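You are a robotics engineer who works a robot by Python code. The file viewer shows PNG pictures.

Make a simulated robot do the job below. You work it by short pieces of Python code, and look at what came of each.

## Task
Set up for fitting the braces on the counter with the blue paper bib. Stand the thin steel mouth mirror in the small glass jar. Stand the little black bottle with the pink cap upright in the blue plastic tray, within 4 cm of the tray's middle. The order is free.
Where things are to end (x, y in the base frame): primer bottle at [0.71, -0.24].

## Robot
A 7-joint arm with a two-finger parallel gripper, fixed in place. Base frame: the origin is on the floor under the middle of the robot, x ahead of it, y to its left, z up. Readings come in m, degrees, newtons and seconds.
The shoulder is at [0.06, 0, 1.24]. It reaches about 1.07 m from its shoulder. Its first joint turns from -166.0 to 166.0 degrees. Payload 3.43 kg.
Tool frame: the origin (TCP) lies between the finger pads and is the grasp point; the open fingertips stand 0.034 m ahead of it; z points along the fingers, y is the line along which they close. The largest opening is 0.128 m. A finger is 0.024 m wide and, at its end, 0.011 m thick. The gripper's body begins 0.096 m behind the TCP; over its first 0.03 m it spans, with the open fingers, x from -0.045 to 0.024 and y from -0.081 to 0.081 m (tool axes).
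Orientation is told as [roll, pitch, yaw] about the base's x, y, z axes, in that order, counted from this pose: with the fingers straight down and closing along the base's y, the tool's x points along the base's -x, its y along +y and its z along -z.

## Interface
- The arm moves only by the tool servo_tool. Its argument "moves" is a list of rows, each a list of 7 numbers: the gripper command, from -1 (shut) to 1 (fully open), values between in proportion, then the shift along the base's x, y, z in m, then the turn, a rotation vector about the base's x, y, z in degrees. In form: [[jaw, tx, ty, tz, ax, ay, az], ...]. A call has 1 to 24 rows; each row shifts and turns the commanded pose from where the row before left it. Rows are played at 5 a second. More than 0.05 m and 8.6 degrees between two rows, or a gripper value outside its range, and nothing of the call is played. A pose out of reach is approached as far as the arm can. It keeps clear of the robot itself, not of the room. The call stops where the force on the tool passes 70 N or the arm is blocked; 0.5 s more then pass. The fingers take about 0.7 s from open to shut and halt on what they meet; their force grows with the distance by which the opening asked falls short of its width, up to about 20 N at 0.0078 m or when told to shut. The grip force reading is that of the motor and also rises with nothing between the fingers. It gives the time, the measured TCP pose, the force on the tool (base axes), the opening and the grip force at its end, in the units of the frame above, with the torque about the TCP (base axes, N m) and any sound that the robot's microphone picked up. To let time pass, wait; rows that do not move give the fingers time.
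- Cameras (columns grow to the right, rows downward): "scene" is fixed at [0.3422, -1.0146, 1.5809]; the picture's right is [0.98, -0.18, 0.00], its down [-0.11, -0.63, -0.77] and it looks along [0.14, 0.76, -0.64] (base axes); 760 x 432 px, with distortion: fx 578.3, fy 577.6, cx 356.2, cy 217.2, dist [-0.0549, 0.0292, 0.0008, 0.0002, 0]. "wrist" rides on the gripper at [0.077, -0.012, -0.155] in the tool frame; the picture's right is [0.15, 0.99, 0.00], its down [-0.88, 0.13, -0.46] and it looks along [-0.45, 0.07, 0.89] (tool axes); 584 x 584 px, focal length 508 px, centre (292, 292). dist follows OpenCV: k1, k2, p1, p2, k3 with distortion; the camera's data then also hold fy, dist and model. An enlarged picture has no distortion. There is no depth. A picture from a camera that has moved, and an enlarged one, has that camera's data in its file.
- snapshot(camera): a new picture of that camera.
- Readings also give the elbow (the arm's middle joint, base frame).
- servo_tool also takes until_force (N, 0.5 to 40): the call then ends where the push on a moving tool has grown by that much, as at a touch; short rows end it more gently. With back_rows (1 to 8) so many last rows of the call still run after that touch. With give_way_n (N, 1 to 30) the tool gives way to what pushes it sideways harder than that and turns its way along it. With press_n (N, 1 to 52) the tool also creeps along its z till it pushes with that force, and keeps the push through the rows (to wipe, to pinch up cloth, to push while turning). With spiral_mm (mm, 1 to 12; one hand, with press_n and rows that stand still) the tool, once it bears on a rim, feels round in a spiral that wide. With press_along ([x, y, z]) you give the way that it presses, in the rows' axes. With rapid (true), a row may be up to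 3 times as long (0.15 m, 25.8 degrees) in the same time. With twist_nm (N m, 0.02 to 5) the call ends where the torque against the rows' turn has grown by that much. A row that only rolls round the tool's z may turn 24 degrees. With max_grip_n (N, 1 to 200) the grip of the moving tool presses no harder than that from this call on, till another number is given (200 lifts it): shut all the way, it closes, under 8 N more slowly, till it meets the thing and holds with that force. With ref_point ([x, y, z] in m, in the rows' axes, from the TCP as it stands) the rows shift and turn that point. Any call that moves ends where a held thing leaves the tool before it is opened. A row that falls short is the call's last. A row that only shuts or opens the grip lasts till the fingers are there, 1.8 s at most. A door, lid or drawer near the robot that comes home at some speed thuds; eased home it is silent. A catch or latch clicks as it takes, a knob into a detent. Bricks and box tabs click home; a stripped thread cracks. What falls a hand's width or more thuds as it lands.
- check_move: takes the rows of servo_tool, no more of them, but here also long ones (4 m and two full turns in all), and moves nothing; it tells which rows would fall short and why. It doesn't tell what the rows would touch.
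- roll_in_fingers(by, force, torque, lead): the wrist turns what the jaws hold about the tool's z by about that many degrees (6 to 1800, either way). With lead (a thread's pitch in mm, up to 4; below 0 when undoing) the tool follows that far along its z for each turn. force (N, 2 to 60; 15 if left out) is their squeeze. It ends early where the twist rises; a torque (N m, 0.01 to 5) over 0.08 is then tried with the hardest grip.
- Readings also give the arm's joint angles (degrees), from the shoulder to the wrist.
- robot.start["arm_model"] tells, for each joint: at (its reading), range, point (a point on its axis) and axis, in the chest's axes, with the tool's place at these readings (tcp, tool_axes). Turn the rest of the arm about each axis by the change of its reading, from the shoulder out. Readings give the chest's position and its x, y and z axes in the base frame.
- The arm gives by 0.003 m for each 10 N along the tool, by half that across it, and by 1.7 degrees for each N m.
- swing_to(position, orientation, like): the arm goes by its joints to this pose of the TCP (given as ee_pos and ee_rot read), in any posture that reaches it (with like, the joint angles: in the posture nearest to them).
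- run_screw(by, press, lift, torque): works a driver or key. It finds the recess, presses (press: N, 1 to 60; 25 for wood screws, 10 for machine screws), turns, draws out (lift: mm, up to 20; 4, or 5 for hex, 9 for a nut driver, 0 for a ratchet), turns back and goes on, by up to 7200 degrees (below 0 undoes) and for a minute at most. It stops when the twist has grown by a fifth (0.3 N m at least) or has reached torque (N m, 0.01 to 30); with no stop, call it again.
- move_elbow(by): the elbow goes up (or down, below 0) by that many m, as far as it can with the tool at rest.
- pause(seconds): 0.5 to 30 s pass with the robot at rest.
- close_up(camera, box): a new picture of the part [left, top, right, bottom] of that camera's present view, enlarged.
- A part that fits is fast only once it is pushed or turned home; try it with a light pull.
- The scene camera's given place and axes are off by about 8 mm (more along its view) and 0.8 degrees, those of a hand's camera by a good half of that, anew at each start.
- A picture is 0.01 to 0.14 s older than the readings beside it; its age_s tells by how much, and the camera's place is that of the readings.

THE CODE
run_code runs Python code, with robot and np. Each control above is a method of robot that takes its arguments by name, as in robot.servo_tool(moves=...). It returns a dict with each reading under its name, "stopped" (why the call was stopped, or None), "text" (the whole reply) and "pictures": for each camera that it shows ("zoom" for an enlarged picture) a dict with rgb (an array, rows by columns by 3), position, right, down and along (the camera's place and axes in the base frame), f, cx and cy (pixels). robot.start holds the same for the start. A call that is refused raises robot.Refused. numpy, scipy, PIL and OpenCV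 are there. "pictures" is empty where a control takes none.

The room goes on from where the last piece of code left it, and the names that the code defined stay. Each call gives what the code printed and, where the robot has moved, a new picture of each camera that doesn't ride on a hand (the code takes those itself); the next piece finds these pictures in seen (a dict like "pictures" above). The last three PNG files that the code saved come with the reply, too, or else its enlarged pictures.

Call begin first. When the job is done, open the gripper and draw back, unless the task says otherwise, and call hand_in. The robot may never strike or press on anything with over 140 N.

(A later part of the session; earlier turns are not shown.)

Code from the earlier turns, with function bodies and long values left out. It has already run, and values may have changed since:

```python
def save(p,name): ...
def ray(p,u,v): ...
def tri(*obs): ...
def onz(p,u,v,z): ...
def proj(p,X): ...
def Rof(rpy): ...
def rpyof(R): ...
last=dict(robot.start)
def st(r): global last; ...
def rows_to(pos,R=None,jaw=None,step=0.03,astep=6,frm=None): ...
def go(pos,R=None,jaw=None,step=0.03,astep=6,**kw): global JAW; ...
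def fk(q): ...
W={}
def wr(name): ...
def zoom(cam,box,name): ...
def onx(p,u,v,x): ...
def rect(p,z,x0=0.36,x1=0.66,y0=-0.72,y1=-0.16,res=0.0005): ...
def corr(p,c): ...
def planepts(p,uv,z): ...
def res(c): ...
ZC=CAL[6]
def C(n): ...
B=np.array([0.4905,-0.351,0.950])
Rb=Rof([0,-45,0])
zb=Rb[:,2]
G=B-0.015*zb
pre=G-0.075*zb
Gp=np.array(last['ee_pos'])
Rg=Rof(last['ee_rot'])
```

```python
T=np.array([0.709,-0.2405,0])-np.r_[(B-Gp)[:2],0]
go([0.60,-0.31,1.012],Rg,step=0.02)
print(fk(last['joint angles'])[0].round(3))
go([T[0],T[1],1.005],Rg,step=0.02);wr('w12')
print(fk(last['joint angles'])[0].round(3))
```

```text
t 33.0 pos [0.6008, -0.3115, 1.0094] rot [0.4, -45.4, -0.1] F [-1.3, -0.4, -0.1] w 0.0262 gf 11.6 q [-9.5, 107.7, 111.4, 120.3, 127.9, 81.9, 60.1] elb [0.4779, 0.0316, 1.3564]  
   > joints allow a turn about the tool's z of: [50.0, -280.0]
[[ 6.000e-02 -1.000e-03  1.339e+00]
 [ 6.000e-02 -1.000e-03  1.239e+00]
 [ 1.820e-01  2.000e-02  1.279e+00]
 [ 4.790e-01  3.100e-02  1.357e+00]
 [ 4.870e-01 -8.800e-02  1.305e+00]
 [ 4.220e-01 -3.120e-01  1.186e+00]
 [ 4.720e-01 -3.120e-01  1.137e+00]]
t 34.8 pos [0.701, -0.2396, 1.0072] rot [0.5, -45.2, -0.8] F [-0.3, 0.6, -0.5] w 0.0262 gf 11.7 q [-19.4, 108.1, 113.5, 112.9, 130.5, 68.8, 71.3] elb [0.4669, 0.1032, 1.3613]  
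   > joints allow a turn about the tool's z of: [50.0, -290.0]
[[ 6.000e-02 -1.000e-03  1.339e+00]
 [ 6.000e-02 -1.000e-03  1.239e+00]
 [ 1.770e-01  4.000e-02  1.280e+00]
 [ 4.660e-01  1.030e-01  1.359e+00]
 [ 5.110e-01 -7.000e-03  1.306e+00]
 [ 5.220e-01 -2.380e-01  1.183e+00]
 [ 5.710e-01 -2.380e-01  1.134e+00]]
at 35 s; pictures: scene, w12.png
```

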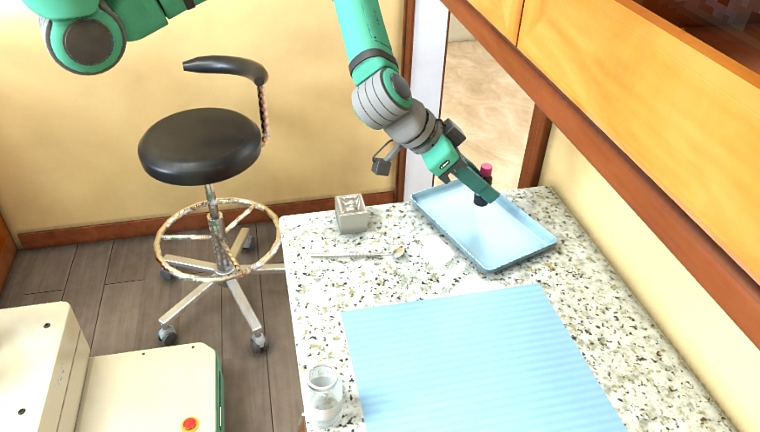

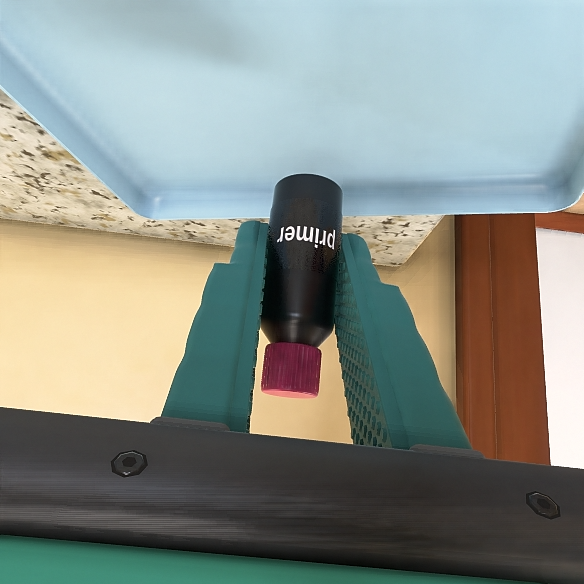

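```python
go([T[0],T[1],0.973],Rg,step=0.008,until_force=4)
r=st(robot.servo_tool(moves=[[-1,0,0,-0.001,0,0,0]]*18,until_force=2.5))
st(robot.pause(seconds=0.5));wr('w13')
```

```text
t 36.6 pos [0.6994, -0.2387, 0.9734] rot [-0.1, -45.2, 0.0] F [0.1, -0.6, 0.5] w 0.0262 gf 12.0 q [-18.5, 104.9, 115.8, 112.3, 134.3, 69.1, 68.9] elb [0.4772, 0.1029, 1.3352]  
   > joints allow a turn about the tool's z of: [70.0, -290.0]
t 39.7 pos [0.6981, -0.2392, 0.9635] rot [-0.1, -45.2, 0.0] F [-0.1, -0.5, 0.2] w 0.0262 gf 11.0 q [-18.1, 104.0, 116.5, 111.9, 135.3, 69.3, 68.3] elb [0.4787, 0.099, 1.3291] STOP stopped in row 13: the force on the tool changed by as much as was asked; the commanded pose now lies on the row's line, as far along as the tool got
   > joints allow a turn about the tool's z of: [70.0, -280.0]
   > stopped in row 13: the force on the tool changed by as much as was asked; the commanded pose now lies on the row's line, as far along as the tool got
t 40.2 pos [0.6981, -0.2392, 0.9635] rot [-0.1, -45.2, 0.0] F [0.1, -0.5, 0.7] w 0.0262 gf 12.2 q [-18.1, 104.0, 116.5, 111.9, 135.3, 69.3, 68.3] elb [0.4741, 0.0974, 1.3285]  
   > mean force: [-0.01, 0.65, 0.59]
at 40 s; pictures: scene, w13.png
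```

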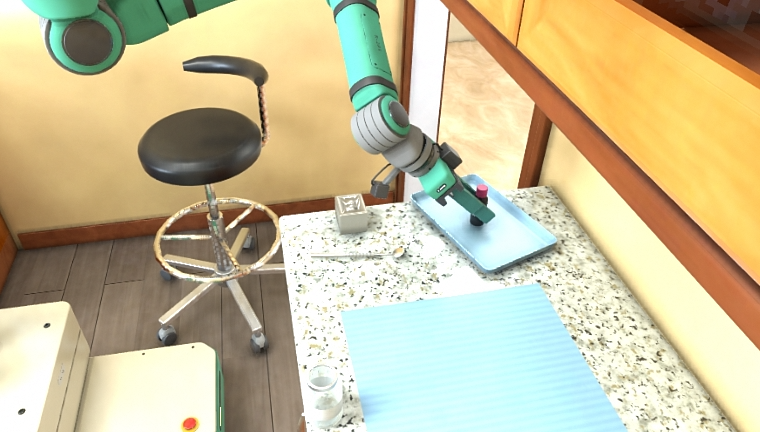

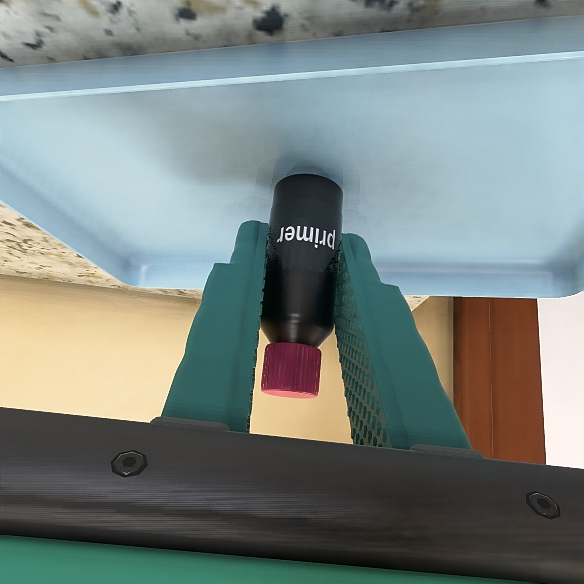

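```python
st(robot.servo_tool(moves=[[-0.55,0,0,0,0,0,0],[-0.45,0,0,0,0,0,0],[-0.3,0,0,0,0,0,0],[0,0,0,0,0,0,0],[0,0,0,0,0,0,0]]));JAW=0
wr('w14')
go(np.array(last['ee_pos'])+[-0.07,0,0.06],step=0.012);wr('w15')
```

```text
t 42.3 pos [0.6984, -0.239, 0.9631] rot [-0.3, -45.7, 0.0] F [0.2, -0.8, 0.0] w 0.0641 gf 0.2 q [-18.1, 103.9, 116.7, 112.1, 136.1, 69.4, 68.0] elb [0.479, 0.0982, 1.3241]  
   > mean force: [-0.01, -0.27, 0.13]
   > joints allow a turn about the tool's z of: [70.0, -280.0]
t 44.5 pos [0.6266, -0.2398, 1.0246] rot [-0.3, -45.7, -0.1] F [-0.2, -0.6, 1.3] w 0.0641 gf 0.1 q [-20.7, 109.0, 109.9, 124.2, 130.9, 77.3, 64.6] elb [0.4626, 0.1081, 1.3692]  
   > joints allow a turn about the tool's z of: [40.0, -280.0]
at 45 s; pictures: scene, w14.png, w15.png
```

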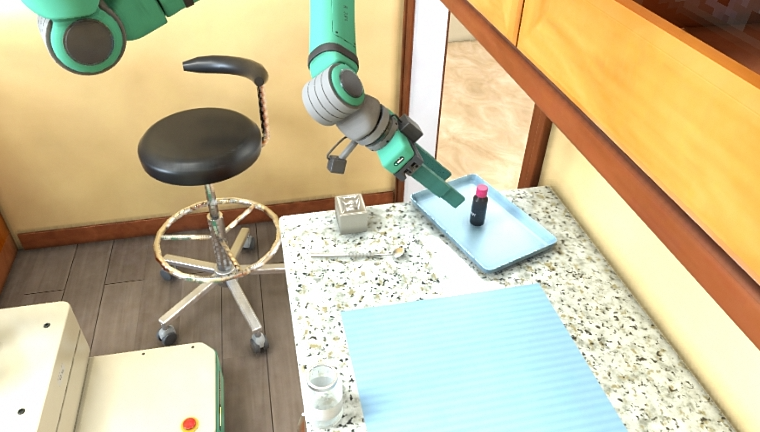

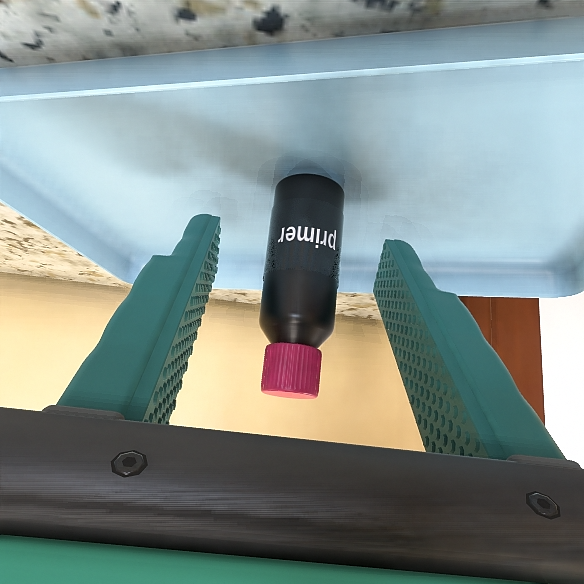

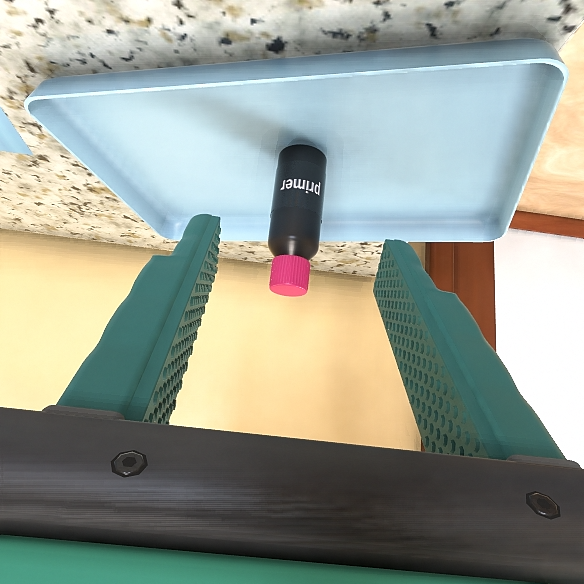

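```python
print('cap',tri((C('w14'),290.5,391),(C('w15'),288,290)), onz(C('w15'),288,290,0.9935))
E=onz(C('w2z'),506,38,ZC+0.004);E2=onz(C('w7z'),550,143,ZC+0.004);N=onz(C('w2z'),362,398,ZC+0.003);N2=onz(C('w7z'),211,327,ZC+0.003)
print(E,E2,N,N2)
E=(E+E2)/2;N=(N+N2)/2;u=(N-E);u[2]=0;L=np.linalg.norm(u);u/=L;yawm=np.degrees(np.arctan2(u[1],u[0]));print(L,yawm)
Gm=E+0.099*u;Rm=Rof([0,0,yawm])
go([0.52,-0.29,1.04],Rof([0,-25,-5]),step=0.025)
go([Gm[0],Gm[1],1.0],Rm,jaw=-0.5,step=0.02);wr('w16')
print(Gm,proj(C('w16'),E),proj(C('w16'),N),proj(C('w16'),Gm))
```

```text
cap (array([ 0.7076, -0.2401,  0.9953]), [0.0002, 0.0002]) [ 0.713  -0.2397  0.9935]
[ 0.3962 -0.2719  0.9157] [ 0.3939 -0.2717  0.9157] [ 0.5052 -0.2905  0.9147] [ 0.5022 -0.2894  0.9147]
0.11015554911124543 -9.483699633909653
t 46.2 pos [0.5244, -0.2894, 1.0383] rot [0.5, -24.8, -5.0] F [0.0, 0.2, -0.6] w 0.0641 gf 0.1 q [-17.8, 107.3, 97.6, 124.2, 104.3, 79.8, 75.5] elb [0.4684, 0.0861, 1.3625]  
   > joints allow a turn about the tool's z of: [90.0, -260.0]
t 47.7 pos [0.4908, -0.2874, 1.0004] rot [-0.4, -0.2, -9.1] F [-0.5, 0.4, 0.5] w 0.034 gf 0.1 q [-18.3, 100.0, 96.3, 113.8, 83.5, 79.9, 94.9] elb [0.4805, 0.0965, 1.3131]  
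   > joints allow a turn about the tool's z of: [70.0, -270.0]
[ 0.49269692 -0.28811193  0.9157    ] [339.5 -12.7] [298.9 238.4] [302.3 218. ]
at 48 s; pictures: scene, w16.png
```

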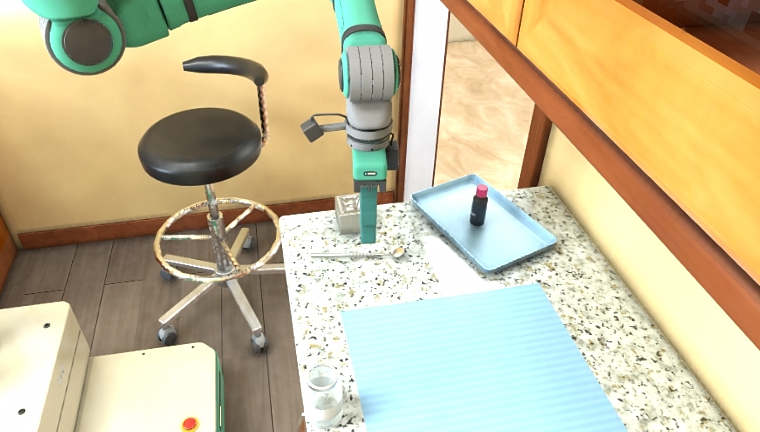

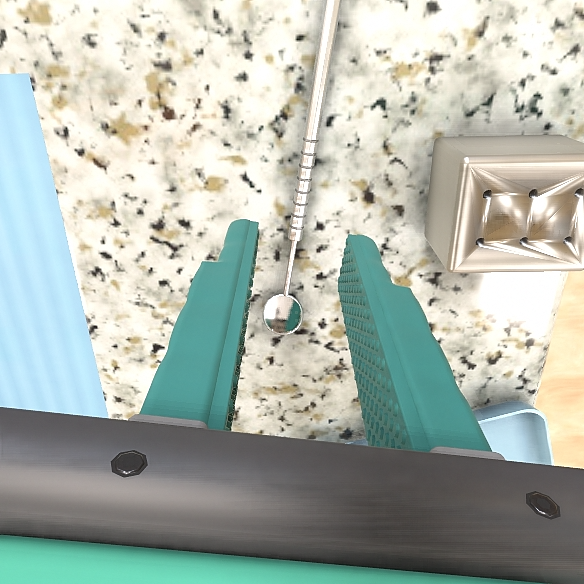

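```python
print('neck',onz(C('w16'),295,240,ZC+.003),'up',onz(C('w16'),331,2,ZC+.003),'box',onz(C('w16'),426,235,ZC),onz(C('w16'),447,270,0.955))
go([Gm[0],Gm[1]-0.001,0.956],Rm,jaw=-0.62,step=0.008,until_force=5);wr('w17')
print('neck',proj(C('w17'),N))
```

```text
neck [ 0.5045 -0.2919  0.9147] up [ 0.4001 -0.2751  0.9147] box [ 0.5043 -0.2251  0.9117] [ 0.5044 -0.2261  0.955 ]
t 49.9 pos [0.493, -0.2883, 0.9565] rot [0.2, -0.1, -9.8] F [0.2, -0.3, 0.5] w 0.0252 gf 0.1 q [-17.2, 97.2, 100.3, 113.1, 87.5, 77.9, 94.8] elb [0.4836, 0.0904, 1.2847]  
   > joints allow a turn about the tool's z of: [70.0, -270.0]
neck [298.4 270.5]
at 50 s; pictures: scene, w17.png
```

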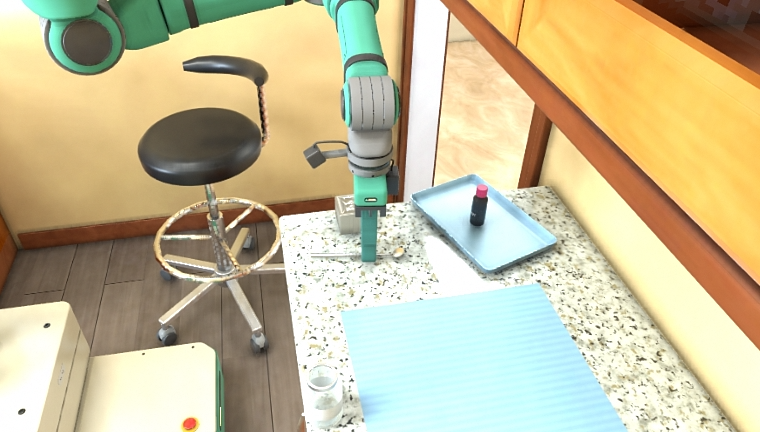

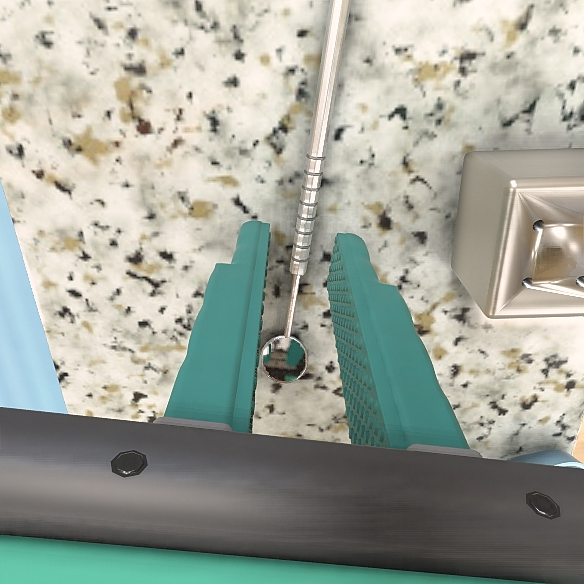

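```python
r=st(robot.servo_tool(moves=[[JAW,0,0,-0.001,0,0,0]]*16,until_force=3))
st(robot.pause(seconds=0.5));wr('w18');zoom('wrist',[240,200,370,330],'w18z')
```

```text
t 52.6 pos [0.4937, -0.2904, 0.9477] rot [0.1, -0.1, -9.8] F [0.2, 0.7, 1.2] w 0.0252 gf 0.1 q [-17.0, 96.6, 101.0, 112.9, 88.3, 77.5, 94.7] elb [0.4835, 0.0891, 1.2811] STOP stopped in row 11: the force on the tool changed by as much as was asked; the commanded pose now lies on the row's line, as far along as the tool got
   > joints allow a turn about the tool's z of: [70.0, -270.0]
   > stopped in row 11: the force on the tool changed by as much as was asked; the commanded pose now lies on the row's line, as far along as the tool got
t 53.1 pos [0.4937, -0.2904, 0.9477] rot [0.1, -0.1, -9.8] F [0.0, 0.3, 0.0] w 0.0252 gf 0.1 q [-17.0, 96.6, 101.0, 112.9, 88.3, 77.5, 94.7] elb [0.4835, 0.0891, 1.2811]  
   > mean force: [0.44, 0.37, 0.61]
at 53 s; pictures: scene, w18.png, w18z.png
```

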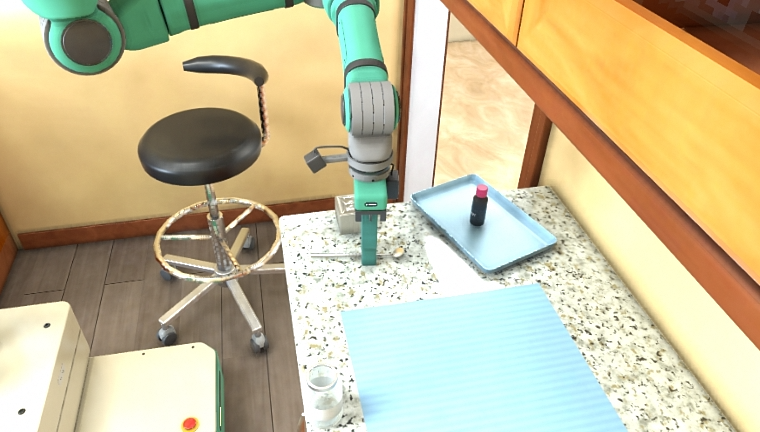

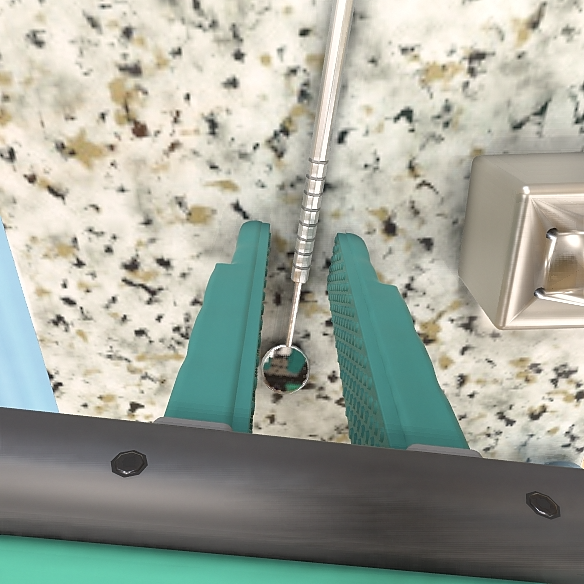

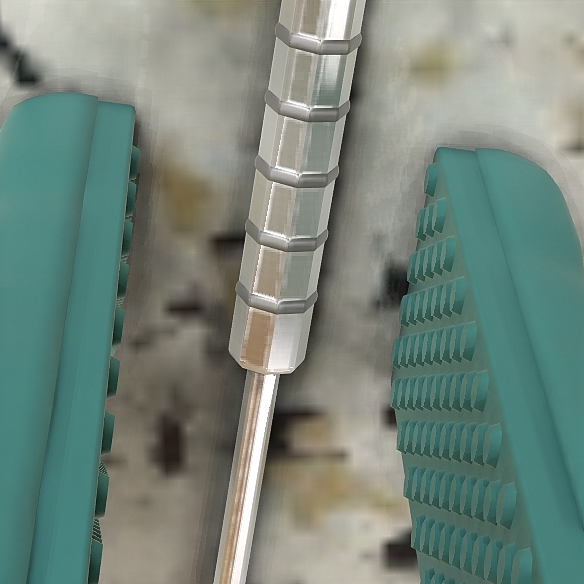

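```python
st(robot.servo_tool(moves=[[-0.72,0,0.0005,0.0003,0,0,0],[-0.8,0,0,0,0,0,0],[-0.8,0,0,0,0,0,0]],max_grip_n=200))
JAW=-1
st(robot.servo_tool(moves=[[-1,0,0,0,0,0,0]]*4));wr('w19')
Pg=np.array(last['ee_pos']);Rmg=Rof(last['ee_rot'])
go(Pg+[0,0,0.02],step=0.004);wr('w20');zoom('scene',[290,190,430,280],'s20')
```

```text
t 54.3 pos [0.4933, -0.2888, 0.9472] rot [0.1, -0.1, -9.7] F [-0.1, 0.3, 1.7] w 0.0132 gf 0.0 q [-17.2, 96.6, 101.0, 113.1, 88.3, 77.4, 94.7] elb [0.4846, 0.0901, 1.2804]  
   > mean force: [-0.14, 0.53, 0.61]
   > joints allow a turn about the tool's z of: [70.0, -270.0]
t 55.5 pos [0.4933, -0.2888, 0.9472] rot [0.0, -0.1, -9.7] F [0.5, 0.7, -0.3] w 0.0059 gf 20.0 q [-17.2, 96.6, 101.0, 113.1, 88.3, 77.4, 94.6] elb [0.4846, 0.0901, 1.2804]  
   > mean force: [-0.01, -0.07, 0.1]
   > joints allow a turn about the tool's z of: [70.0, -270.0]
t 57.1 pos [0.4939, -0.2885, 0.9686] rot [0.1, -0.1, -9.7] F [-0.5, -0.1, 0.2] w 0.0059 gf 19.7 q [-17.5, 98.0, 99.2, 113.3, 86.3, 78.5, 95.0] elb [0.4852, 0.0906, 1.2945]  
   > joints allow a turn about the tool's z of: [70.0, -270.0]
at 57 s; pictures: scene, w19.png, w20.png, s20.png
```

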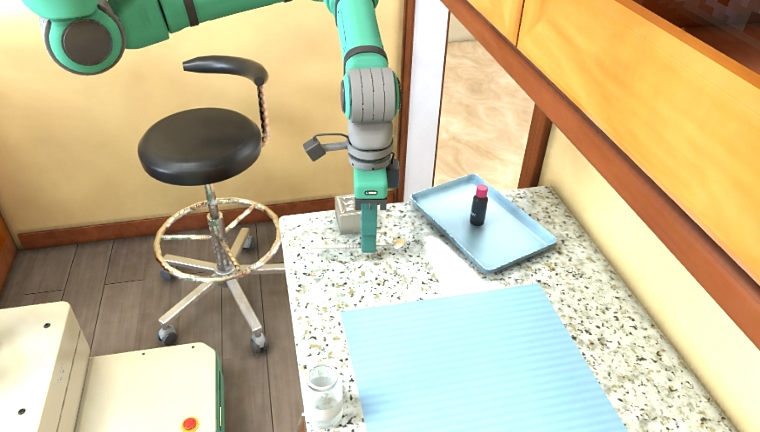

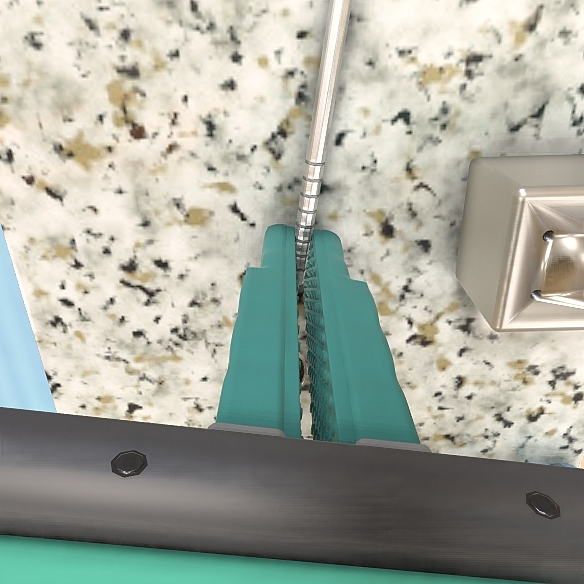

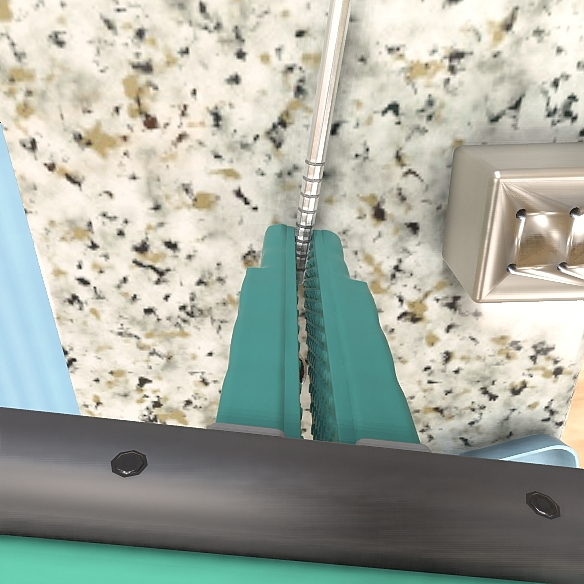

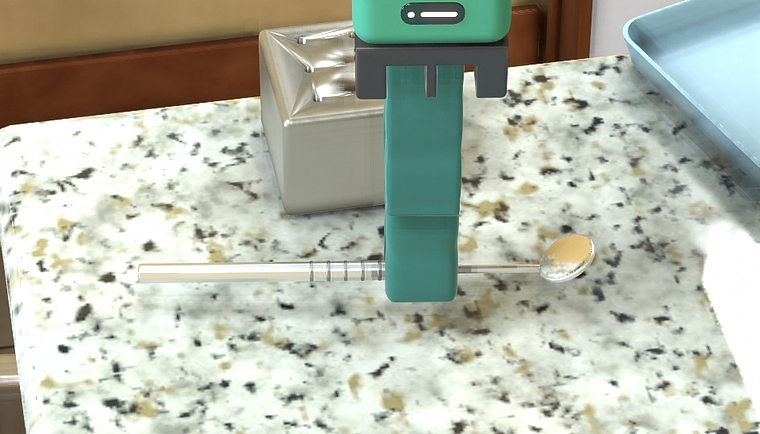

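```python
Et=np.array([0.0995,0,0.0305])
J=np.array([0.3737,-0.5772])
def tcp_for(end,R): return np.array(end)-R@Et
Rv=Rof([0,-88,-40])
way=[([0.47,-0.32,1.03],Rof([0,-8,-12])),([0.48,-0.45,1.08],Rof([0,-45,-30])),(tcp_for([0.43,-0.56,1.02],Rv),Rv),(tcp_for([*J,1.01],Rv),Rv),(tcp_for([*J,0.917],Rv),Rv)]
rows=[];frm=(last['ee_pos'],Rof(last['ee_rot']))
for p_,R_ in way:
    rows+=rows_to(p_,R_,step=0.1,astep=25,frm=frm);frm=(p_,R_)
print(robot.check_move(moves=rows)['text'])
for p_,R_ in way[:3]:
    r=go(p_,R_,step=0.015,astep=4)
    if r['stopped']:break
wr('w21');zoom('scene',[250,260,450,432],'s21')
```

```text
would fall short: row 5, 6 (row 5: the arm would meet the robot's body; short by 0.016 m and 6.0 degrees; another posture of the arm reaches the last pose)
t 58.6 pos [0.4691, -0.3195, 1.0293] rot [0.2, -7.7, -12.1] F [-0.3, -0.5, 0.3] w 0.0059 gf 20.1 q [-14.5, 104.0, 94.6, 118.5, 87.6, 79.7, 88.1] elb [0.4796, 0.0662, 1.345]  
   > joints allow a turn about the tool's z of: [80.0, -260.0]
t 61.2 pos [0.4807, -0.4515, 1.0803] rot [-0.2, -45.3, -29.9] F [0.5, 0.2, -1.0] w 0.0059 gf 19.7 q [-2.1, 108.8, 100.0, 125.6, 126.7, 77.0, 76.1] elb [0.4755, -0.0251, 1.3732]  
   > joints allow a turn about the tool's z of: [40.0, -290.0]
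t 63.7 pos [0.419, -0.5312, 1.1146] rot [-3.2, -82.0, -35.4] F [0.2, -0.7, -0.4] w 0.0059 gf 20.5 q [21.5, 117.7, 126.7, 130.4, 164.0, 93.9, 43.3] elb [0.4195, -0.1742, 1.4237]  
   > out of reach, approached as far as the arm can: row 10 (row 10: the arm would meet the robot's body; short by 0.006 m and 2.0 degrees)
   > joints allow a turn about the tool's z of: [0.0, -210.0]
at 64 s; pictures: scene, w21.png, s21.png
```

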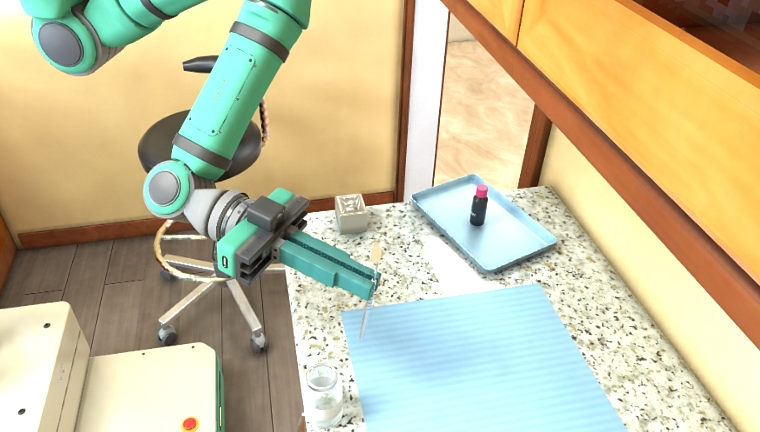

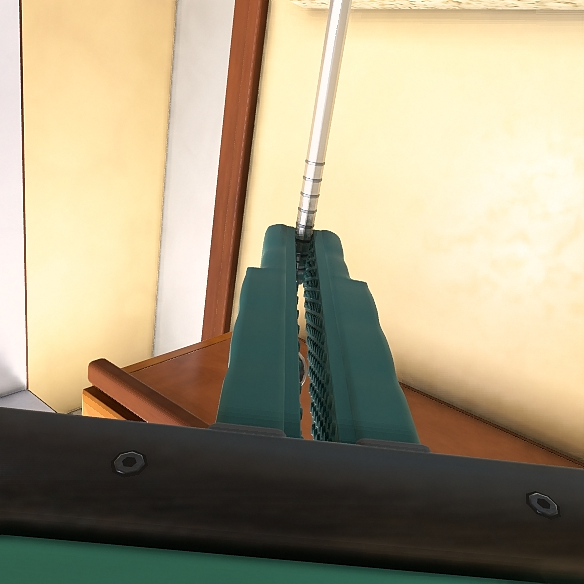

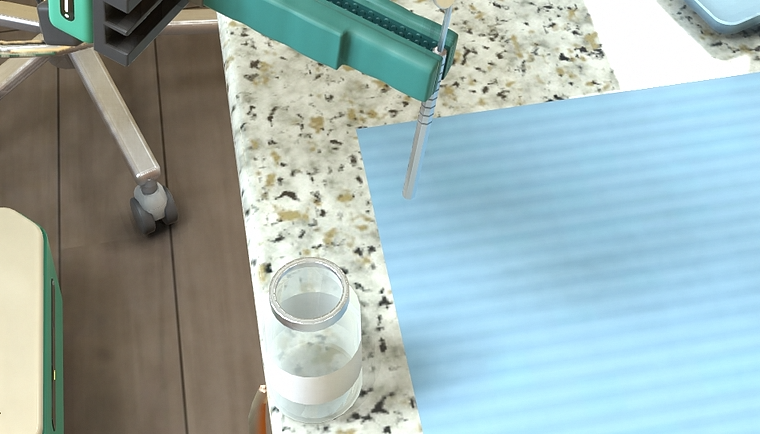

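```python
def plan(yaw,pitch):
    R_=Rof([0,pitch,yaw]);h=np.array([np.cos(np.radians(yaw)),np.sin(np.radians(yaw)),0]);ax=-R_[:,0]
    top=np.array([*J,0.989])+0.003*h
    return R_,[tcp_for(top+0.03*ax,R_),tcp_for(top-0.075*ax,R_),tcp_for(top-0.075*ax,R_)-0.05*R_[:,2]]
for yaw in(-5,-15,-25,-35,-50,-65):
  for pitch in(-78,-84):
    R_,ps=plan(yaw,pitch)
    rows=[];frm=(last['ee_pos'],Rof(last['ee_rot']))
    for p_ in ps:
        rows+=rows_to(p_,R_,step=0.04,astep=10,frm=frm);frm=(p_,R_)
    print(yaw,pitch,len(rows),robot.check_move(moves=rows)['text'])
```

```text
-5 -78 9 every row is in reach
-5 -84 9 every row is in reach
-15 -78 8 every row is in reach
-15 -84 8 every row is in reach
-25 -78 7 every row is in reach
-25 -84 7 every row is in reach
-35 -78 7 every row is in reach
-35 -84 7 every row is in reach
-50 -78 7 would fall short: row 1, 2, 3, 4, 5 (row 1: the arm would meet the robot's body; short by 0.026 m and 5.0 degrees; another posture of the arm reaches the last pose)
-50 -84 7 would fall short: row 1, 2, 3, 4, 5 (row 1: the arm would meet the robot's body; short by 0.03 m and 5.0 degrees; another posture of the arm reaches the last pose)
-65 -78 8 would fall short: row 1, 2, 3, 4, 5, 6, 7, 8 (row 1: the arm would meet the robot's body; short by 0.021 m and 8.0 degrees; another posture of the arm reaches the last pose)
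-65 -84 8 would fall short: row 1, 2, 3, 4, 5, 6, 7, 8 (row 1: the arm would meet the robot's body; short by 0.02 m and 8.0 degrees; another posture of the arm reaches the last pose)
at 64 s; pictures: scene
```

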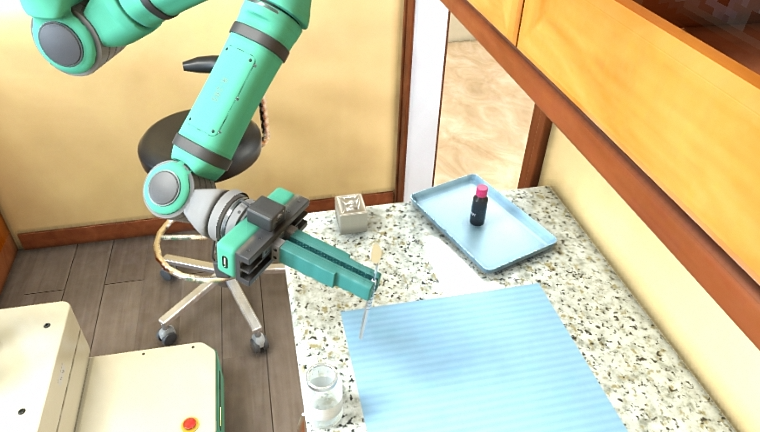

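```python
Rj,ps=plan(-15,-81)
go(tcp_for([0.41,-0.575,1.03],Rj),Rj,step=0.012,astep=3)
go(ps[0],Rj,step=0.01,astep=3)
def endpos(): return np.array(last['ee_pos'])+Rof(last['ee_rot'])@Et
print('end',endpos(),ps[0])
wr('w22');zoom('scene',[270,300,400,432],'s22')
print('scene pred end',proj(W['s22'],endpos()),'jar',proj(W['s22'],[*J,0.989]))
```

```text
t 65.6 pos [0.3944, -0.5692, 1.1331] rot [-1.0, -81.0, -14.0] F [-0.3, 0.0, 0.0] w 0.0059 gf 20.2 q [34.9, 111.3, 118.6, 113.5, 140.8, 112.4, 47.6] elb [0.3792, -0.2653, 1.3789]  
   > joints allow a turn about the tool's z of: [40.0, -220.0]
t 66.8 pos [0.3679, -0.5756, 1.1223] rot [1.6, -80.8, -16.9] F [-0.2, -0.2, 0.0] w 0.0059 gf 20.0 q [39.3, 112.0, 121.2, 113.0, 137.4, 112.9, 44.6] elb [0.3553, -0.2859, 1.3828]  
   > joints allow a turn about the tool's z of: [40.0, -220.0]
end [ 0.38172259 -0.57890957  1.01920547] [ 0.36706773 -0.57542289  1.12167689]
scene pred end [343.1 155.3] jar [324.4 204.8]
at 67 s; pictures: scene, w22.png, s22.png
```

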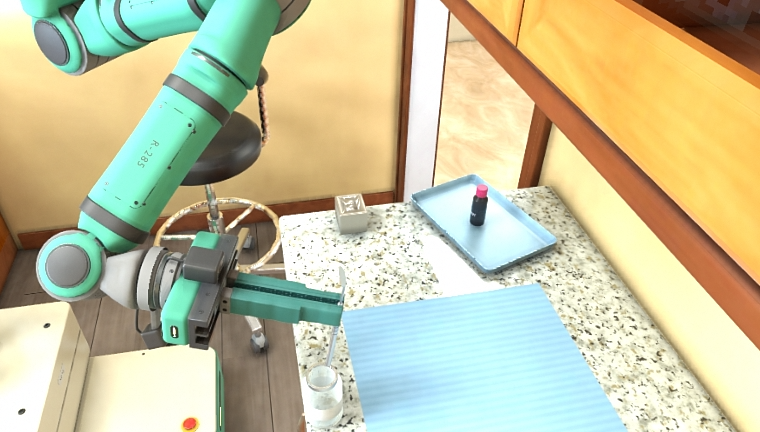

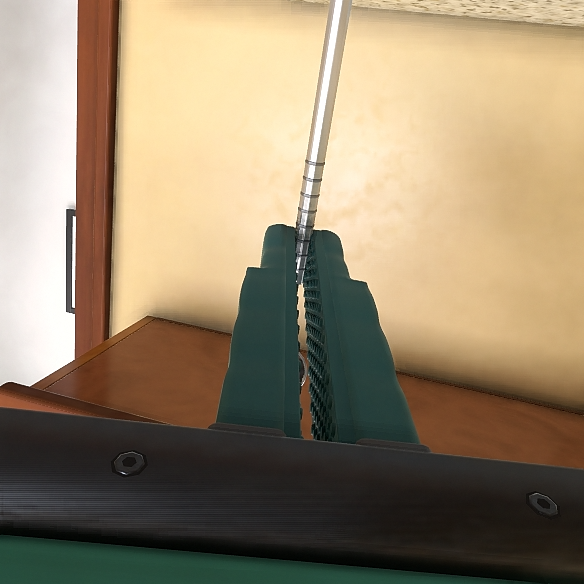

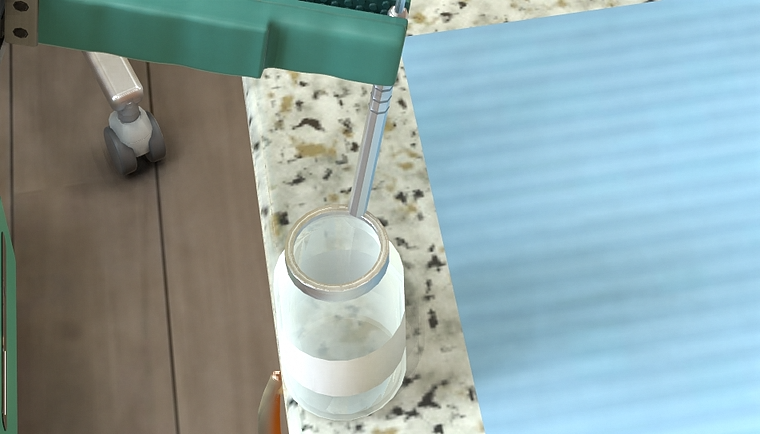

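```python
h=np.array([np.cos(np.radians(-15)),np.sin(np.radians(-15)),0])
pA=ps[0]-0.06*h; pB=pA+[0,0,-0.06]
print(robot.check_move(moves=rows_to(pA,Rj)+rows_to(pB,Rj,frm=(pA,Rj)))['text'])
go(pA,Rj,step=0.012);go(pB,Rj,step=0.012)
wr('w23');zoom('scene',[240,300,370,432],'s23');print(endpos(),proj(W['s23'],endpos()),proj(W['s23'],[*J,0.989]),proj(C('w23'),[*J,0.989]))
```

```text
every row is in reach
t 68.5 pos [0.311, -0.5615, 1.1219] rot [-1.1, -81.3, -13.3] F [0.2, 0.0, -1.0] w 0.0059 gf 20.0 q [47.6, 115.7, 125.5, 115.9, 127.2, 115.7, 35.2] elb [0.307, -0.3181, 1.4054]  
   > joints allow a turn about the tool's z of: [10.0, -200.0]
t 70.1 pos [0.3062, -0.5596, 1.0623] rot [-1.4, -80.9, -14.0] F [-0.2, -0.2, -0.7] w 0.0059 gf 20.0 q [49.9, 110.4, 130.2, 114.7, 130.0, 115.6, 30.8] elb [0.3032, -0.3379, 1.3658]  
   > joints allow a turn about the tool's z of: [70.0, -200.0]
[ 0.31996327 -0.56379956  0.95922995] [285.  243.6] [422.6 204.6] [319.9  87.3]
at 70 s; pictures: scene, w23.png, s23.png
```

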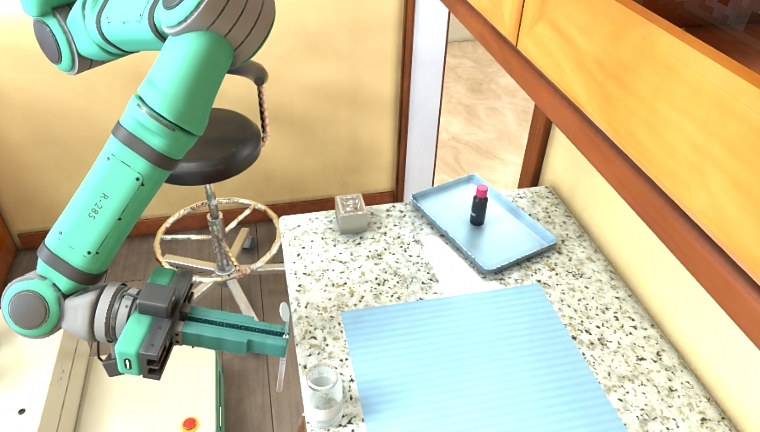

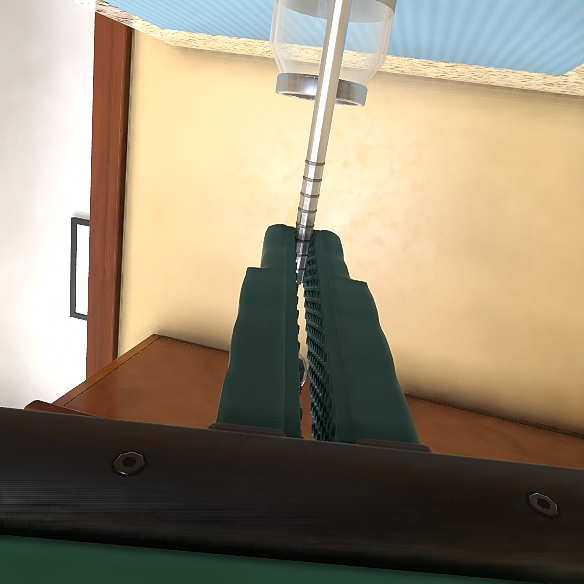

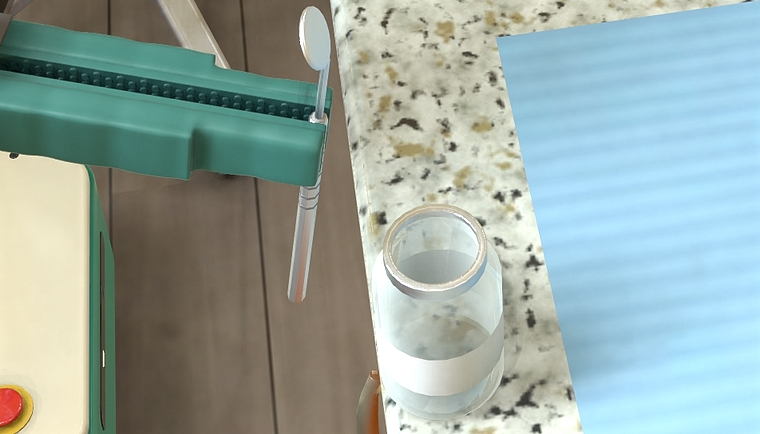

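```python
Jc=np.array([0.3740,-0.5755,0.992]);ax=-Rj[:,0]
go(pA+[0,0,0.0],Rj,step=0.012)
go(tcp_for(Jc+0.002*h+0.02*ax,Rj),Rj,step=0.01);print(endpos())
go(tcp_for(Jc+0.002*h+0.003*ax,Rj),Rj,step=0.005);print(endpos());zoom('scene',[270,300,400,432],'s24')
```

```text
t 71.6 pos [0.3104, -0.5584, 1.1203] rot [2.0, -80.7, -16.7] F [0.5, -0.7, -0.1] w 0.0059 gf 19.7 q [47.7, 116.7, 126.2, 116.5, 126.4, 114.4, 35.0] elb [0.3043, -0.3182, 1.4143]  
   > joints allow a turn about the tool's z of: [10.0, -200.0]
t 73.9 pos [0.3632, -0.5732, 1.1164] rot [-0.3, -81.3, -14.9] F [0.2, 0.9, -0.8] w 0.0059 gf 20.0 q [44.4, 117.0, 129.2, 113.4, 131.5, 108.4, 37.4] elb [0.3222, -0.3046, 1.4107]  
   > joints allow a turn about the tool's z of: [10.0, -210.0]
[ 0.37774947 -0.57723657  1.01343147]
t 75.7 pos [0.3642, -0.5739, 1.0964] rot [-0.4, -80.9, -14.8] F [-0.5, -0.4, -0.9] w 0.0059 gf 19.7 q [44.8, 115.1, 130.2, 112.8, 132.3, 108.4, 36.4] elb [0.3267, -0.3072, 1.4021]  
   > joints allow a turn about the tool's z of: [20.0, -210.0]
[ 0.37804723 -0.57777883  0.99332862]
at 76 s; pictures: scene, s24.png
```

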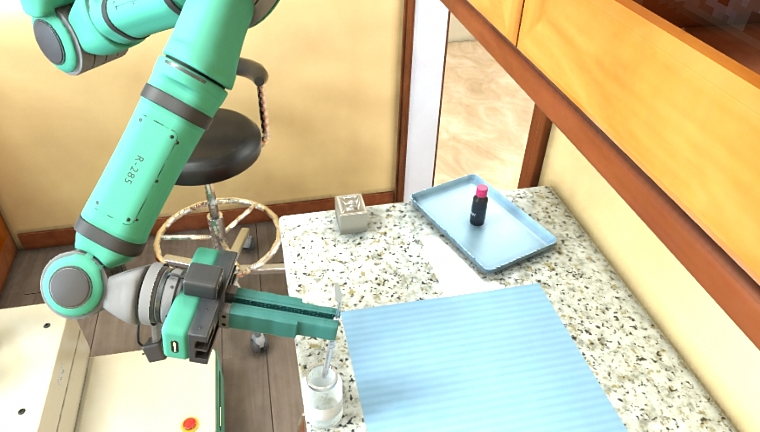

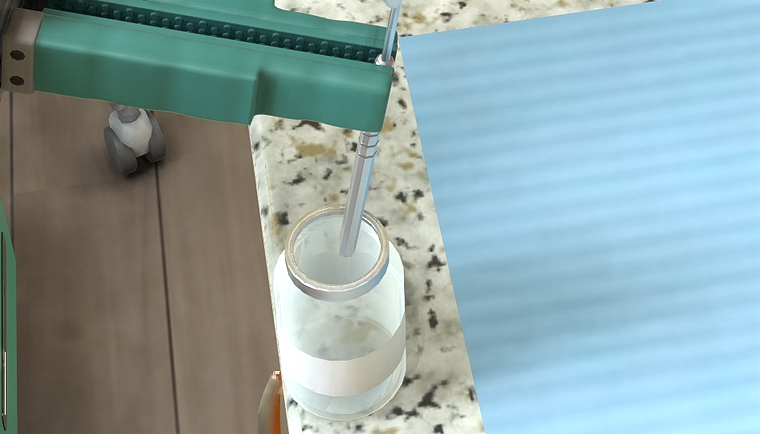

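```python
go(tcp_for(Jc+0.003*h-0.058*ax,Rj),Rj,step=0.004,until_force=3);print(endpos());zoom('scene',[270,300,400,432],'s25');wr('w25')
```

```text
t 79.1 pos [0.3539, -0.5695, 1.0389] rot [-0.2, -80.9, -14.5] F [-0.3, 0.4, 0.0] w 0.0059 gf 20.3 q [47.5, 108.9, 133.4, 110.7, 134.3, 110.6, 32.6] elb [0.3244, -0.3313, 1.356]  
   > joints allow a turn about the tool's z of: [140.0, -210.0]
[ 0.36779454 -0.57320334  0.93582853]
at 79 s; pictures: scene, s25.png, w25.png
```

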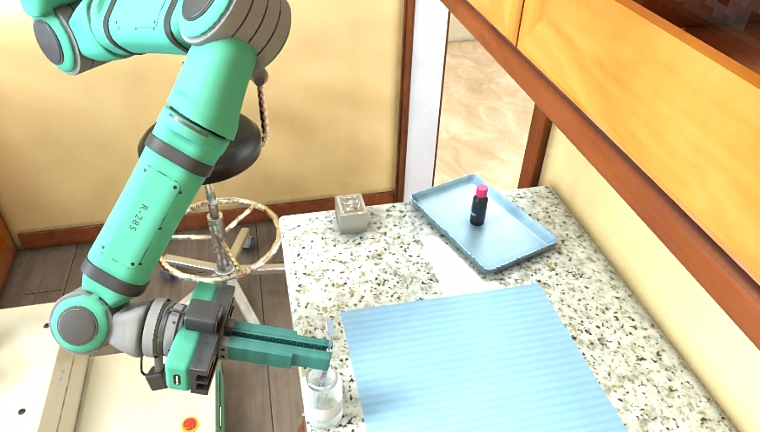

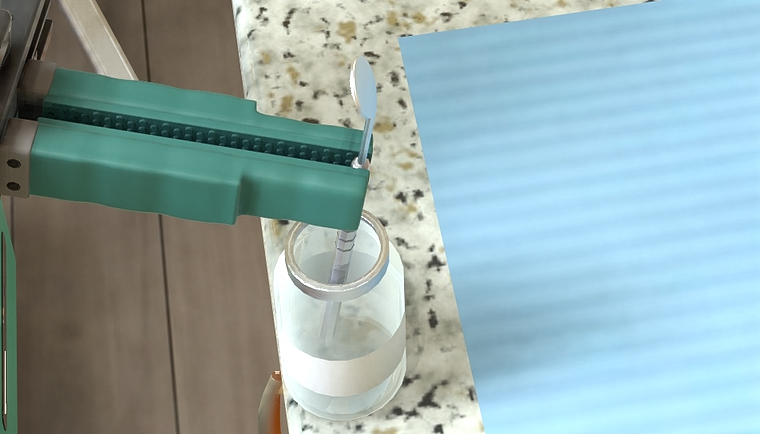

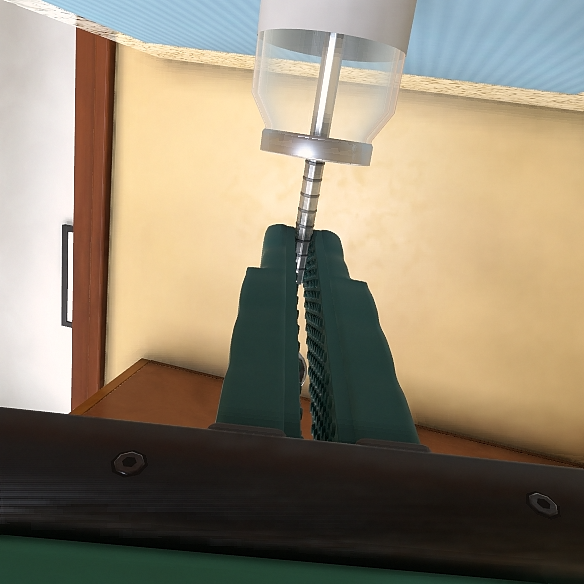

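```python
Rk=Rof([0,-77,-15])
e=np.r_[Jc[:2],0.928]-0.0075*h
go(tcp_for(e,Rk),Rk,step=0.002,astep=1,until_force=3);print(endpos())
r=st(robot.servo_tool(moves=[[-1,0,0,-0.0008,0,0,0]]*18,until_force=2.0));print(endpos())
st(robot.pause(seconds=0.5))
zoom('scene',[270,300,400,432],'s26');wr('w26')
```

```text
t 80.5 pos [0.3606, -0.5713, 1.0318] rot [0.4, -77.2, -15.6] F [0.0, -0.4, 0.2] w 0.0059 gf 20.1 q [45.8, 109.3, 132.2, 110.9, 133.6, 107.2, 33.9] elb [0.3311, -0.3237, 1.3547]  
   > joints allow a turn about the tool's z of: [140.0, -210.0]
[ 0.36807097 -0.57316486  0.92801557]
t 83.8 pos [0.3614, -0.5714, 1.0233] rot [0.4, -77.2, -15.7] F [0.2, 0.1, 0.2] w 0.0059 gf 19.0 q [46.1, 108.3, 132.8, 110.3, 134.1, 107.2, 33.4] elb [0.3311, -0.3238, 1.349] STOP stopped in row 14: the force on the tool changed by as much as was asked; the commanded pose now lies on the row's line, as far along as the tool got
   > joints allow a turn about the tool's z of: [140.0, -210.0]
   > stopped in row 14: the force on the tool changed by as much as was asked; the commanded pose now lies on the row's line, as far along as the tool got
[ 0.3688677  -0.5732779   0.91951557]
t 84.3 pos [0.3615, -0.5715, 1.0233] rot [0.4, -77.2, -15.7] F [-0.9, -0.1, 3.2] w 0.0059 gf 19.7 q [46.2, 108.2, 132.8, 110.3, 134.2, 107.3, 33.4] elb [0.3291, -0.3245, 1.3472]  
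   > mean force: [-0.16, -0.18, 1.47]
at 84 s; pictures: scene, s26.png, w26.png
```

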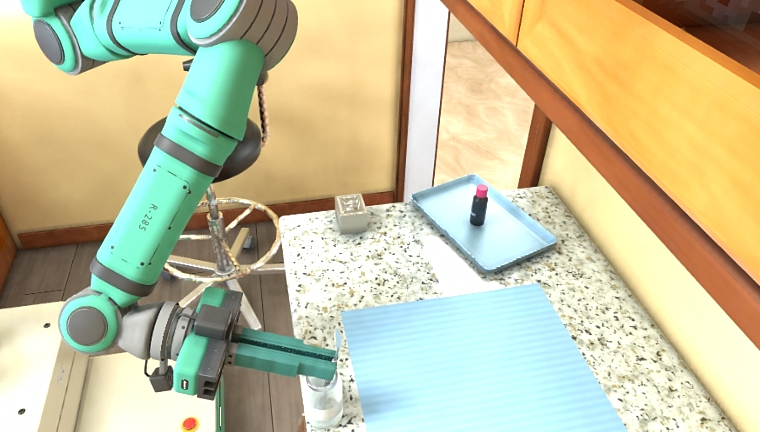

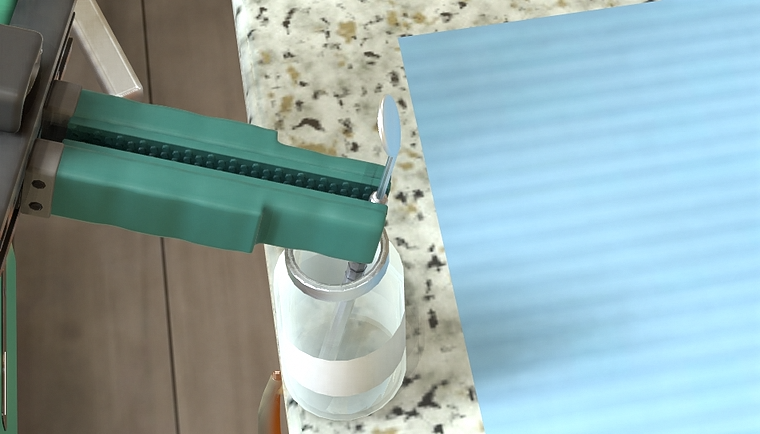

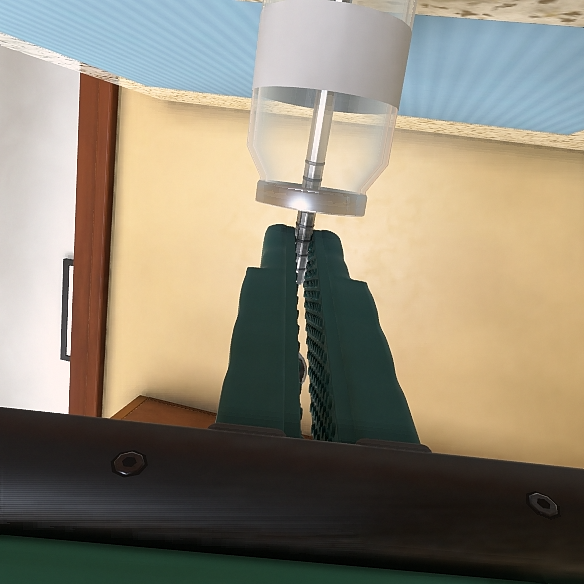

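```python
st(robot.servo_tool(moves=[[j,0,0,0,0,0,0] for j in(-0.85,-0.85,-0.78,-0.7,-0.6,-0.5,-0.35,-0.35)]));JAW=-0.35
st(robot.pause(seconds=1.0))
zoom('scene',[270,300,400,432],'s27');wr('w27')
```

```text
t 86.2 pos [0.3614, -0.571, 1.023] rot [0.6, -77.4, -15.9] F [0.0, -0.1, 0.6] w 0.0415 gf 0.0 q [46.2, 108.2, 132.8, 110.4, 134.2, 107.3, 33.3] elb [0.3318, -0.3234, 1.3523]  
   > mean force: [-0.09, -0.03, 0.04]
   > joints allow a turn about the tool's z of: [140.0, -210.0]
t 87.2 pos [0.3589, -0.5728, 1.023] rot [0.6, -77.4, -15.9] F [-0.5, -0.2, -0.2] w 0.0415 gf 0.0 q [46.2, 108.2, 132.8, 110.3, 134.1, 107.3, 33.3] elb [0.3278, -0.3257, 1.3495]  
   > mean force: [0.14, 0.04, -0.06]
at 87 s; pictures: scene, s27.png, w27.png
```

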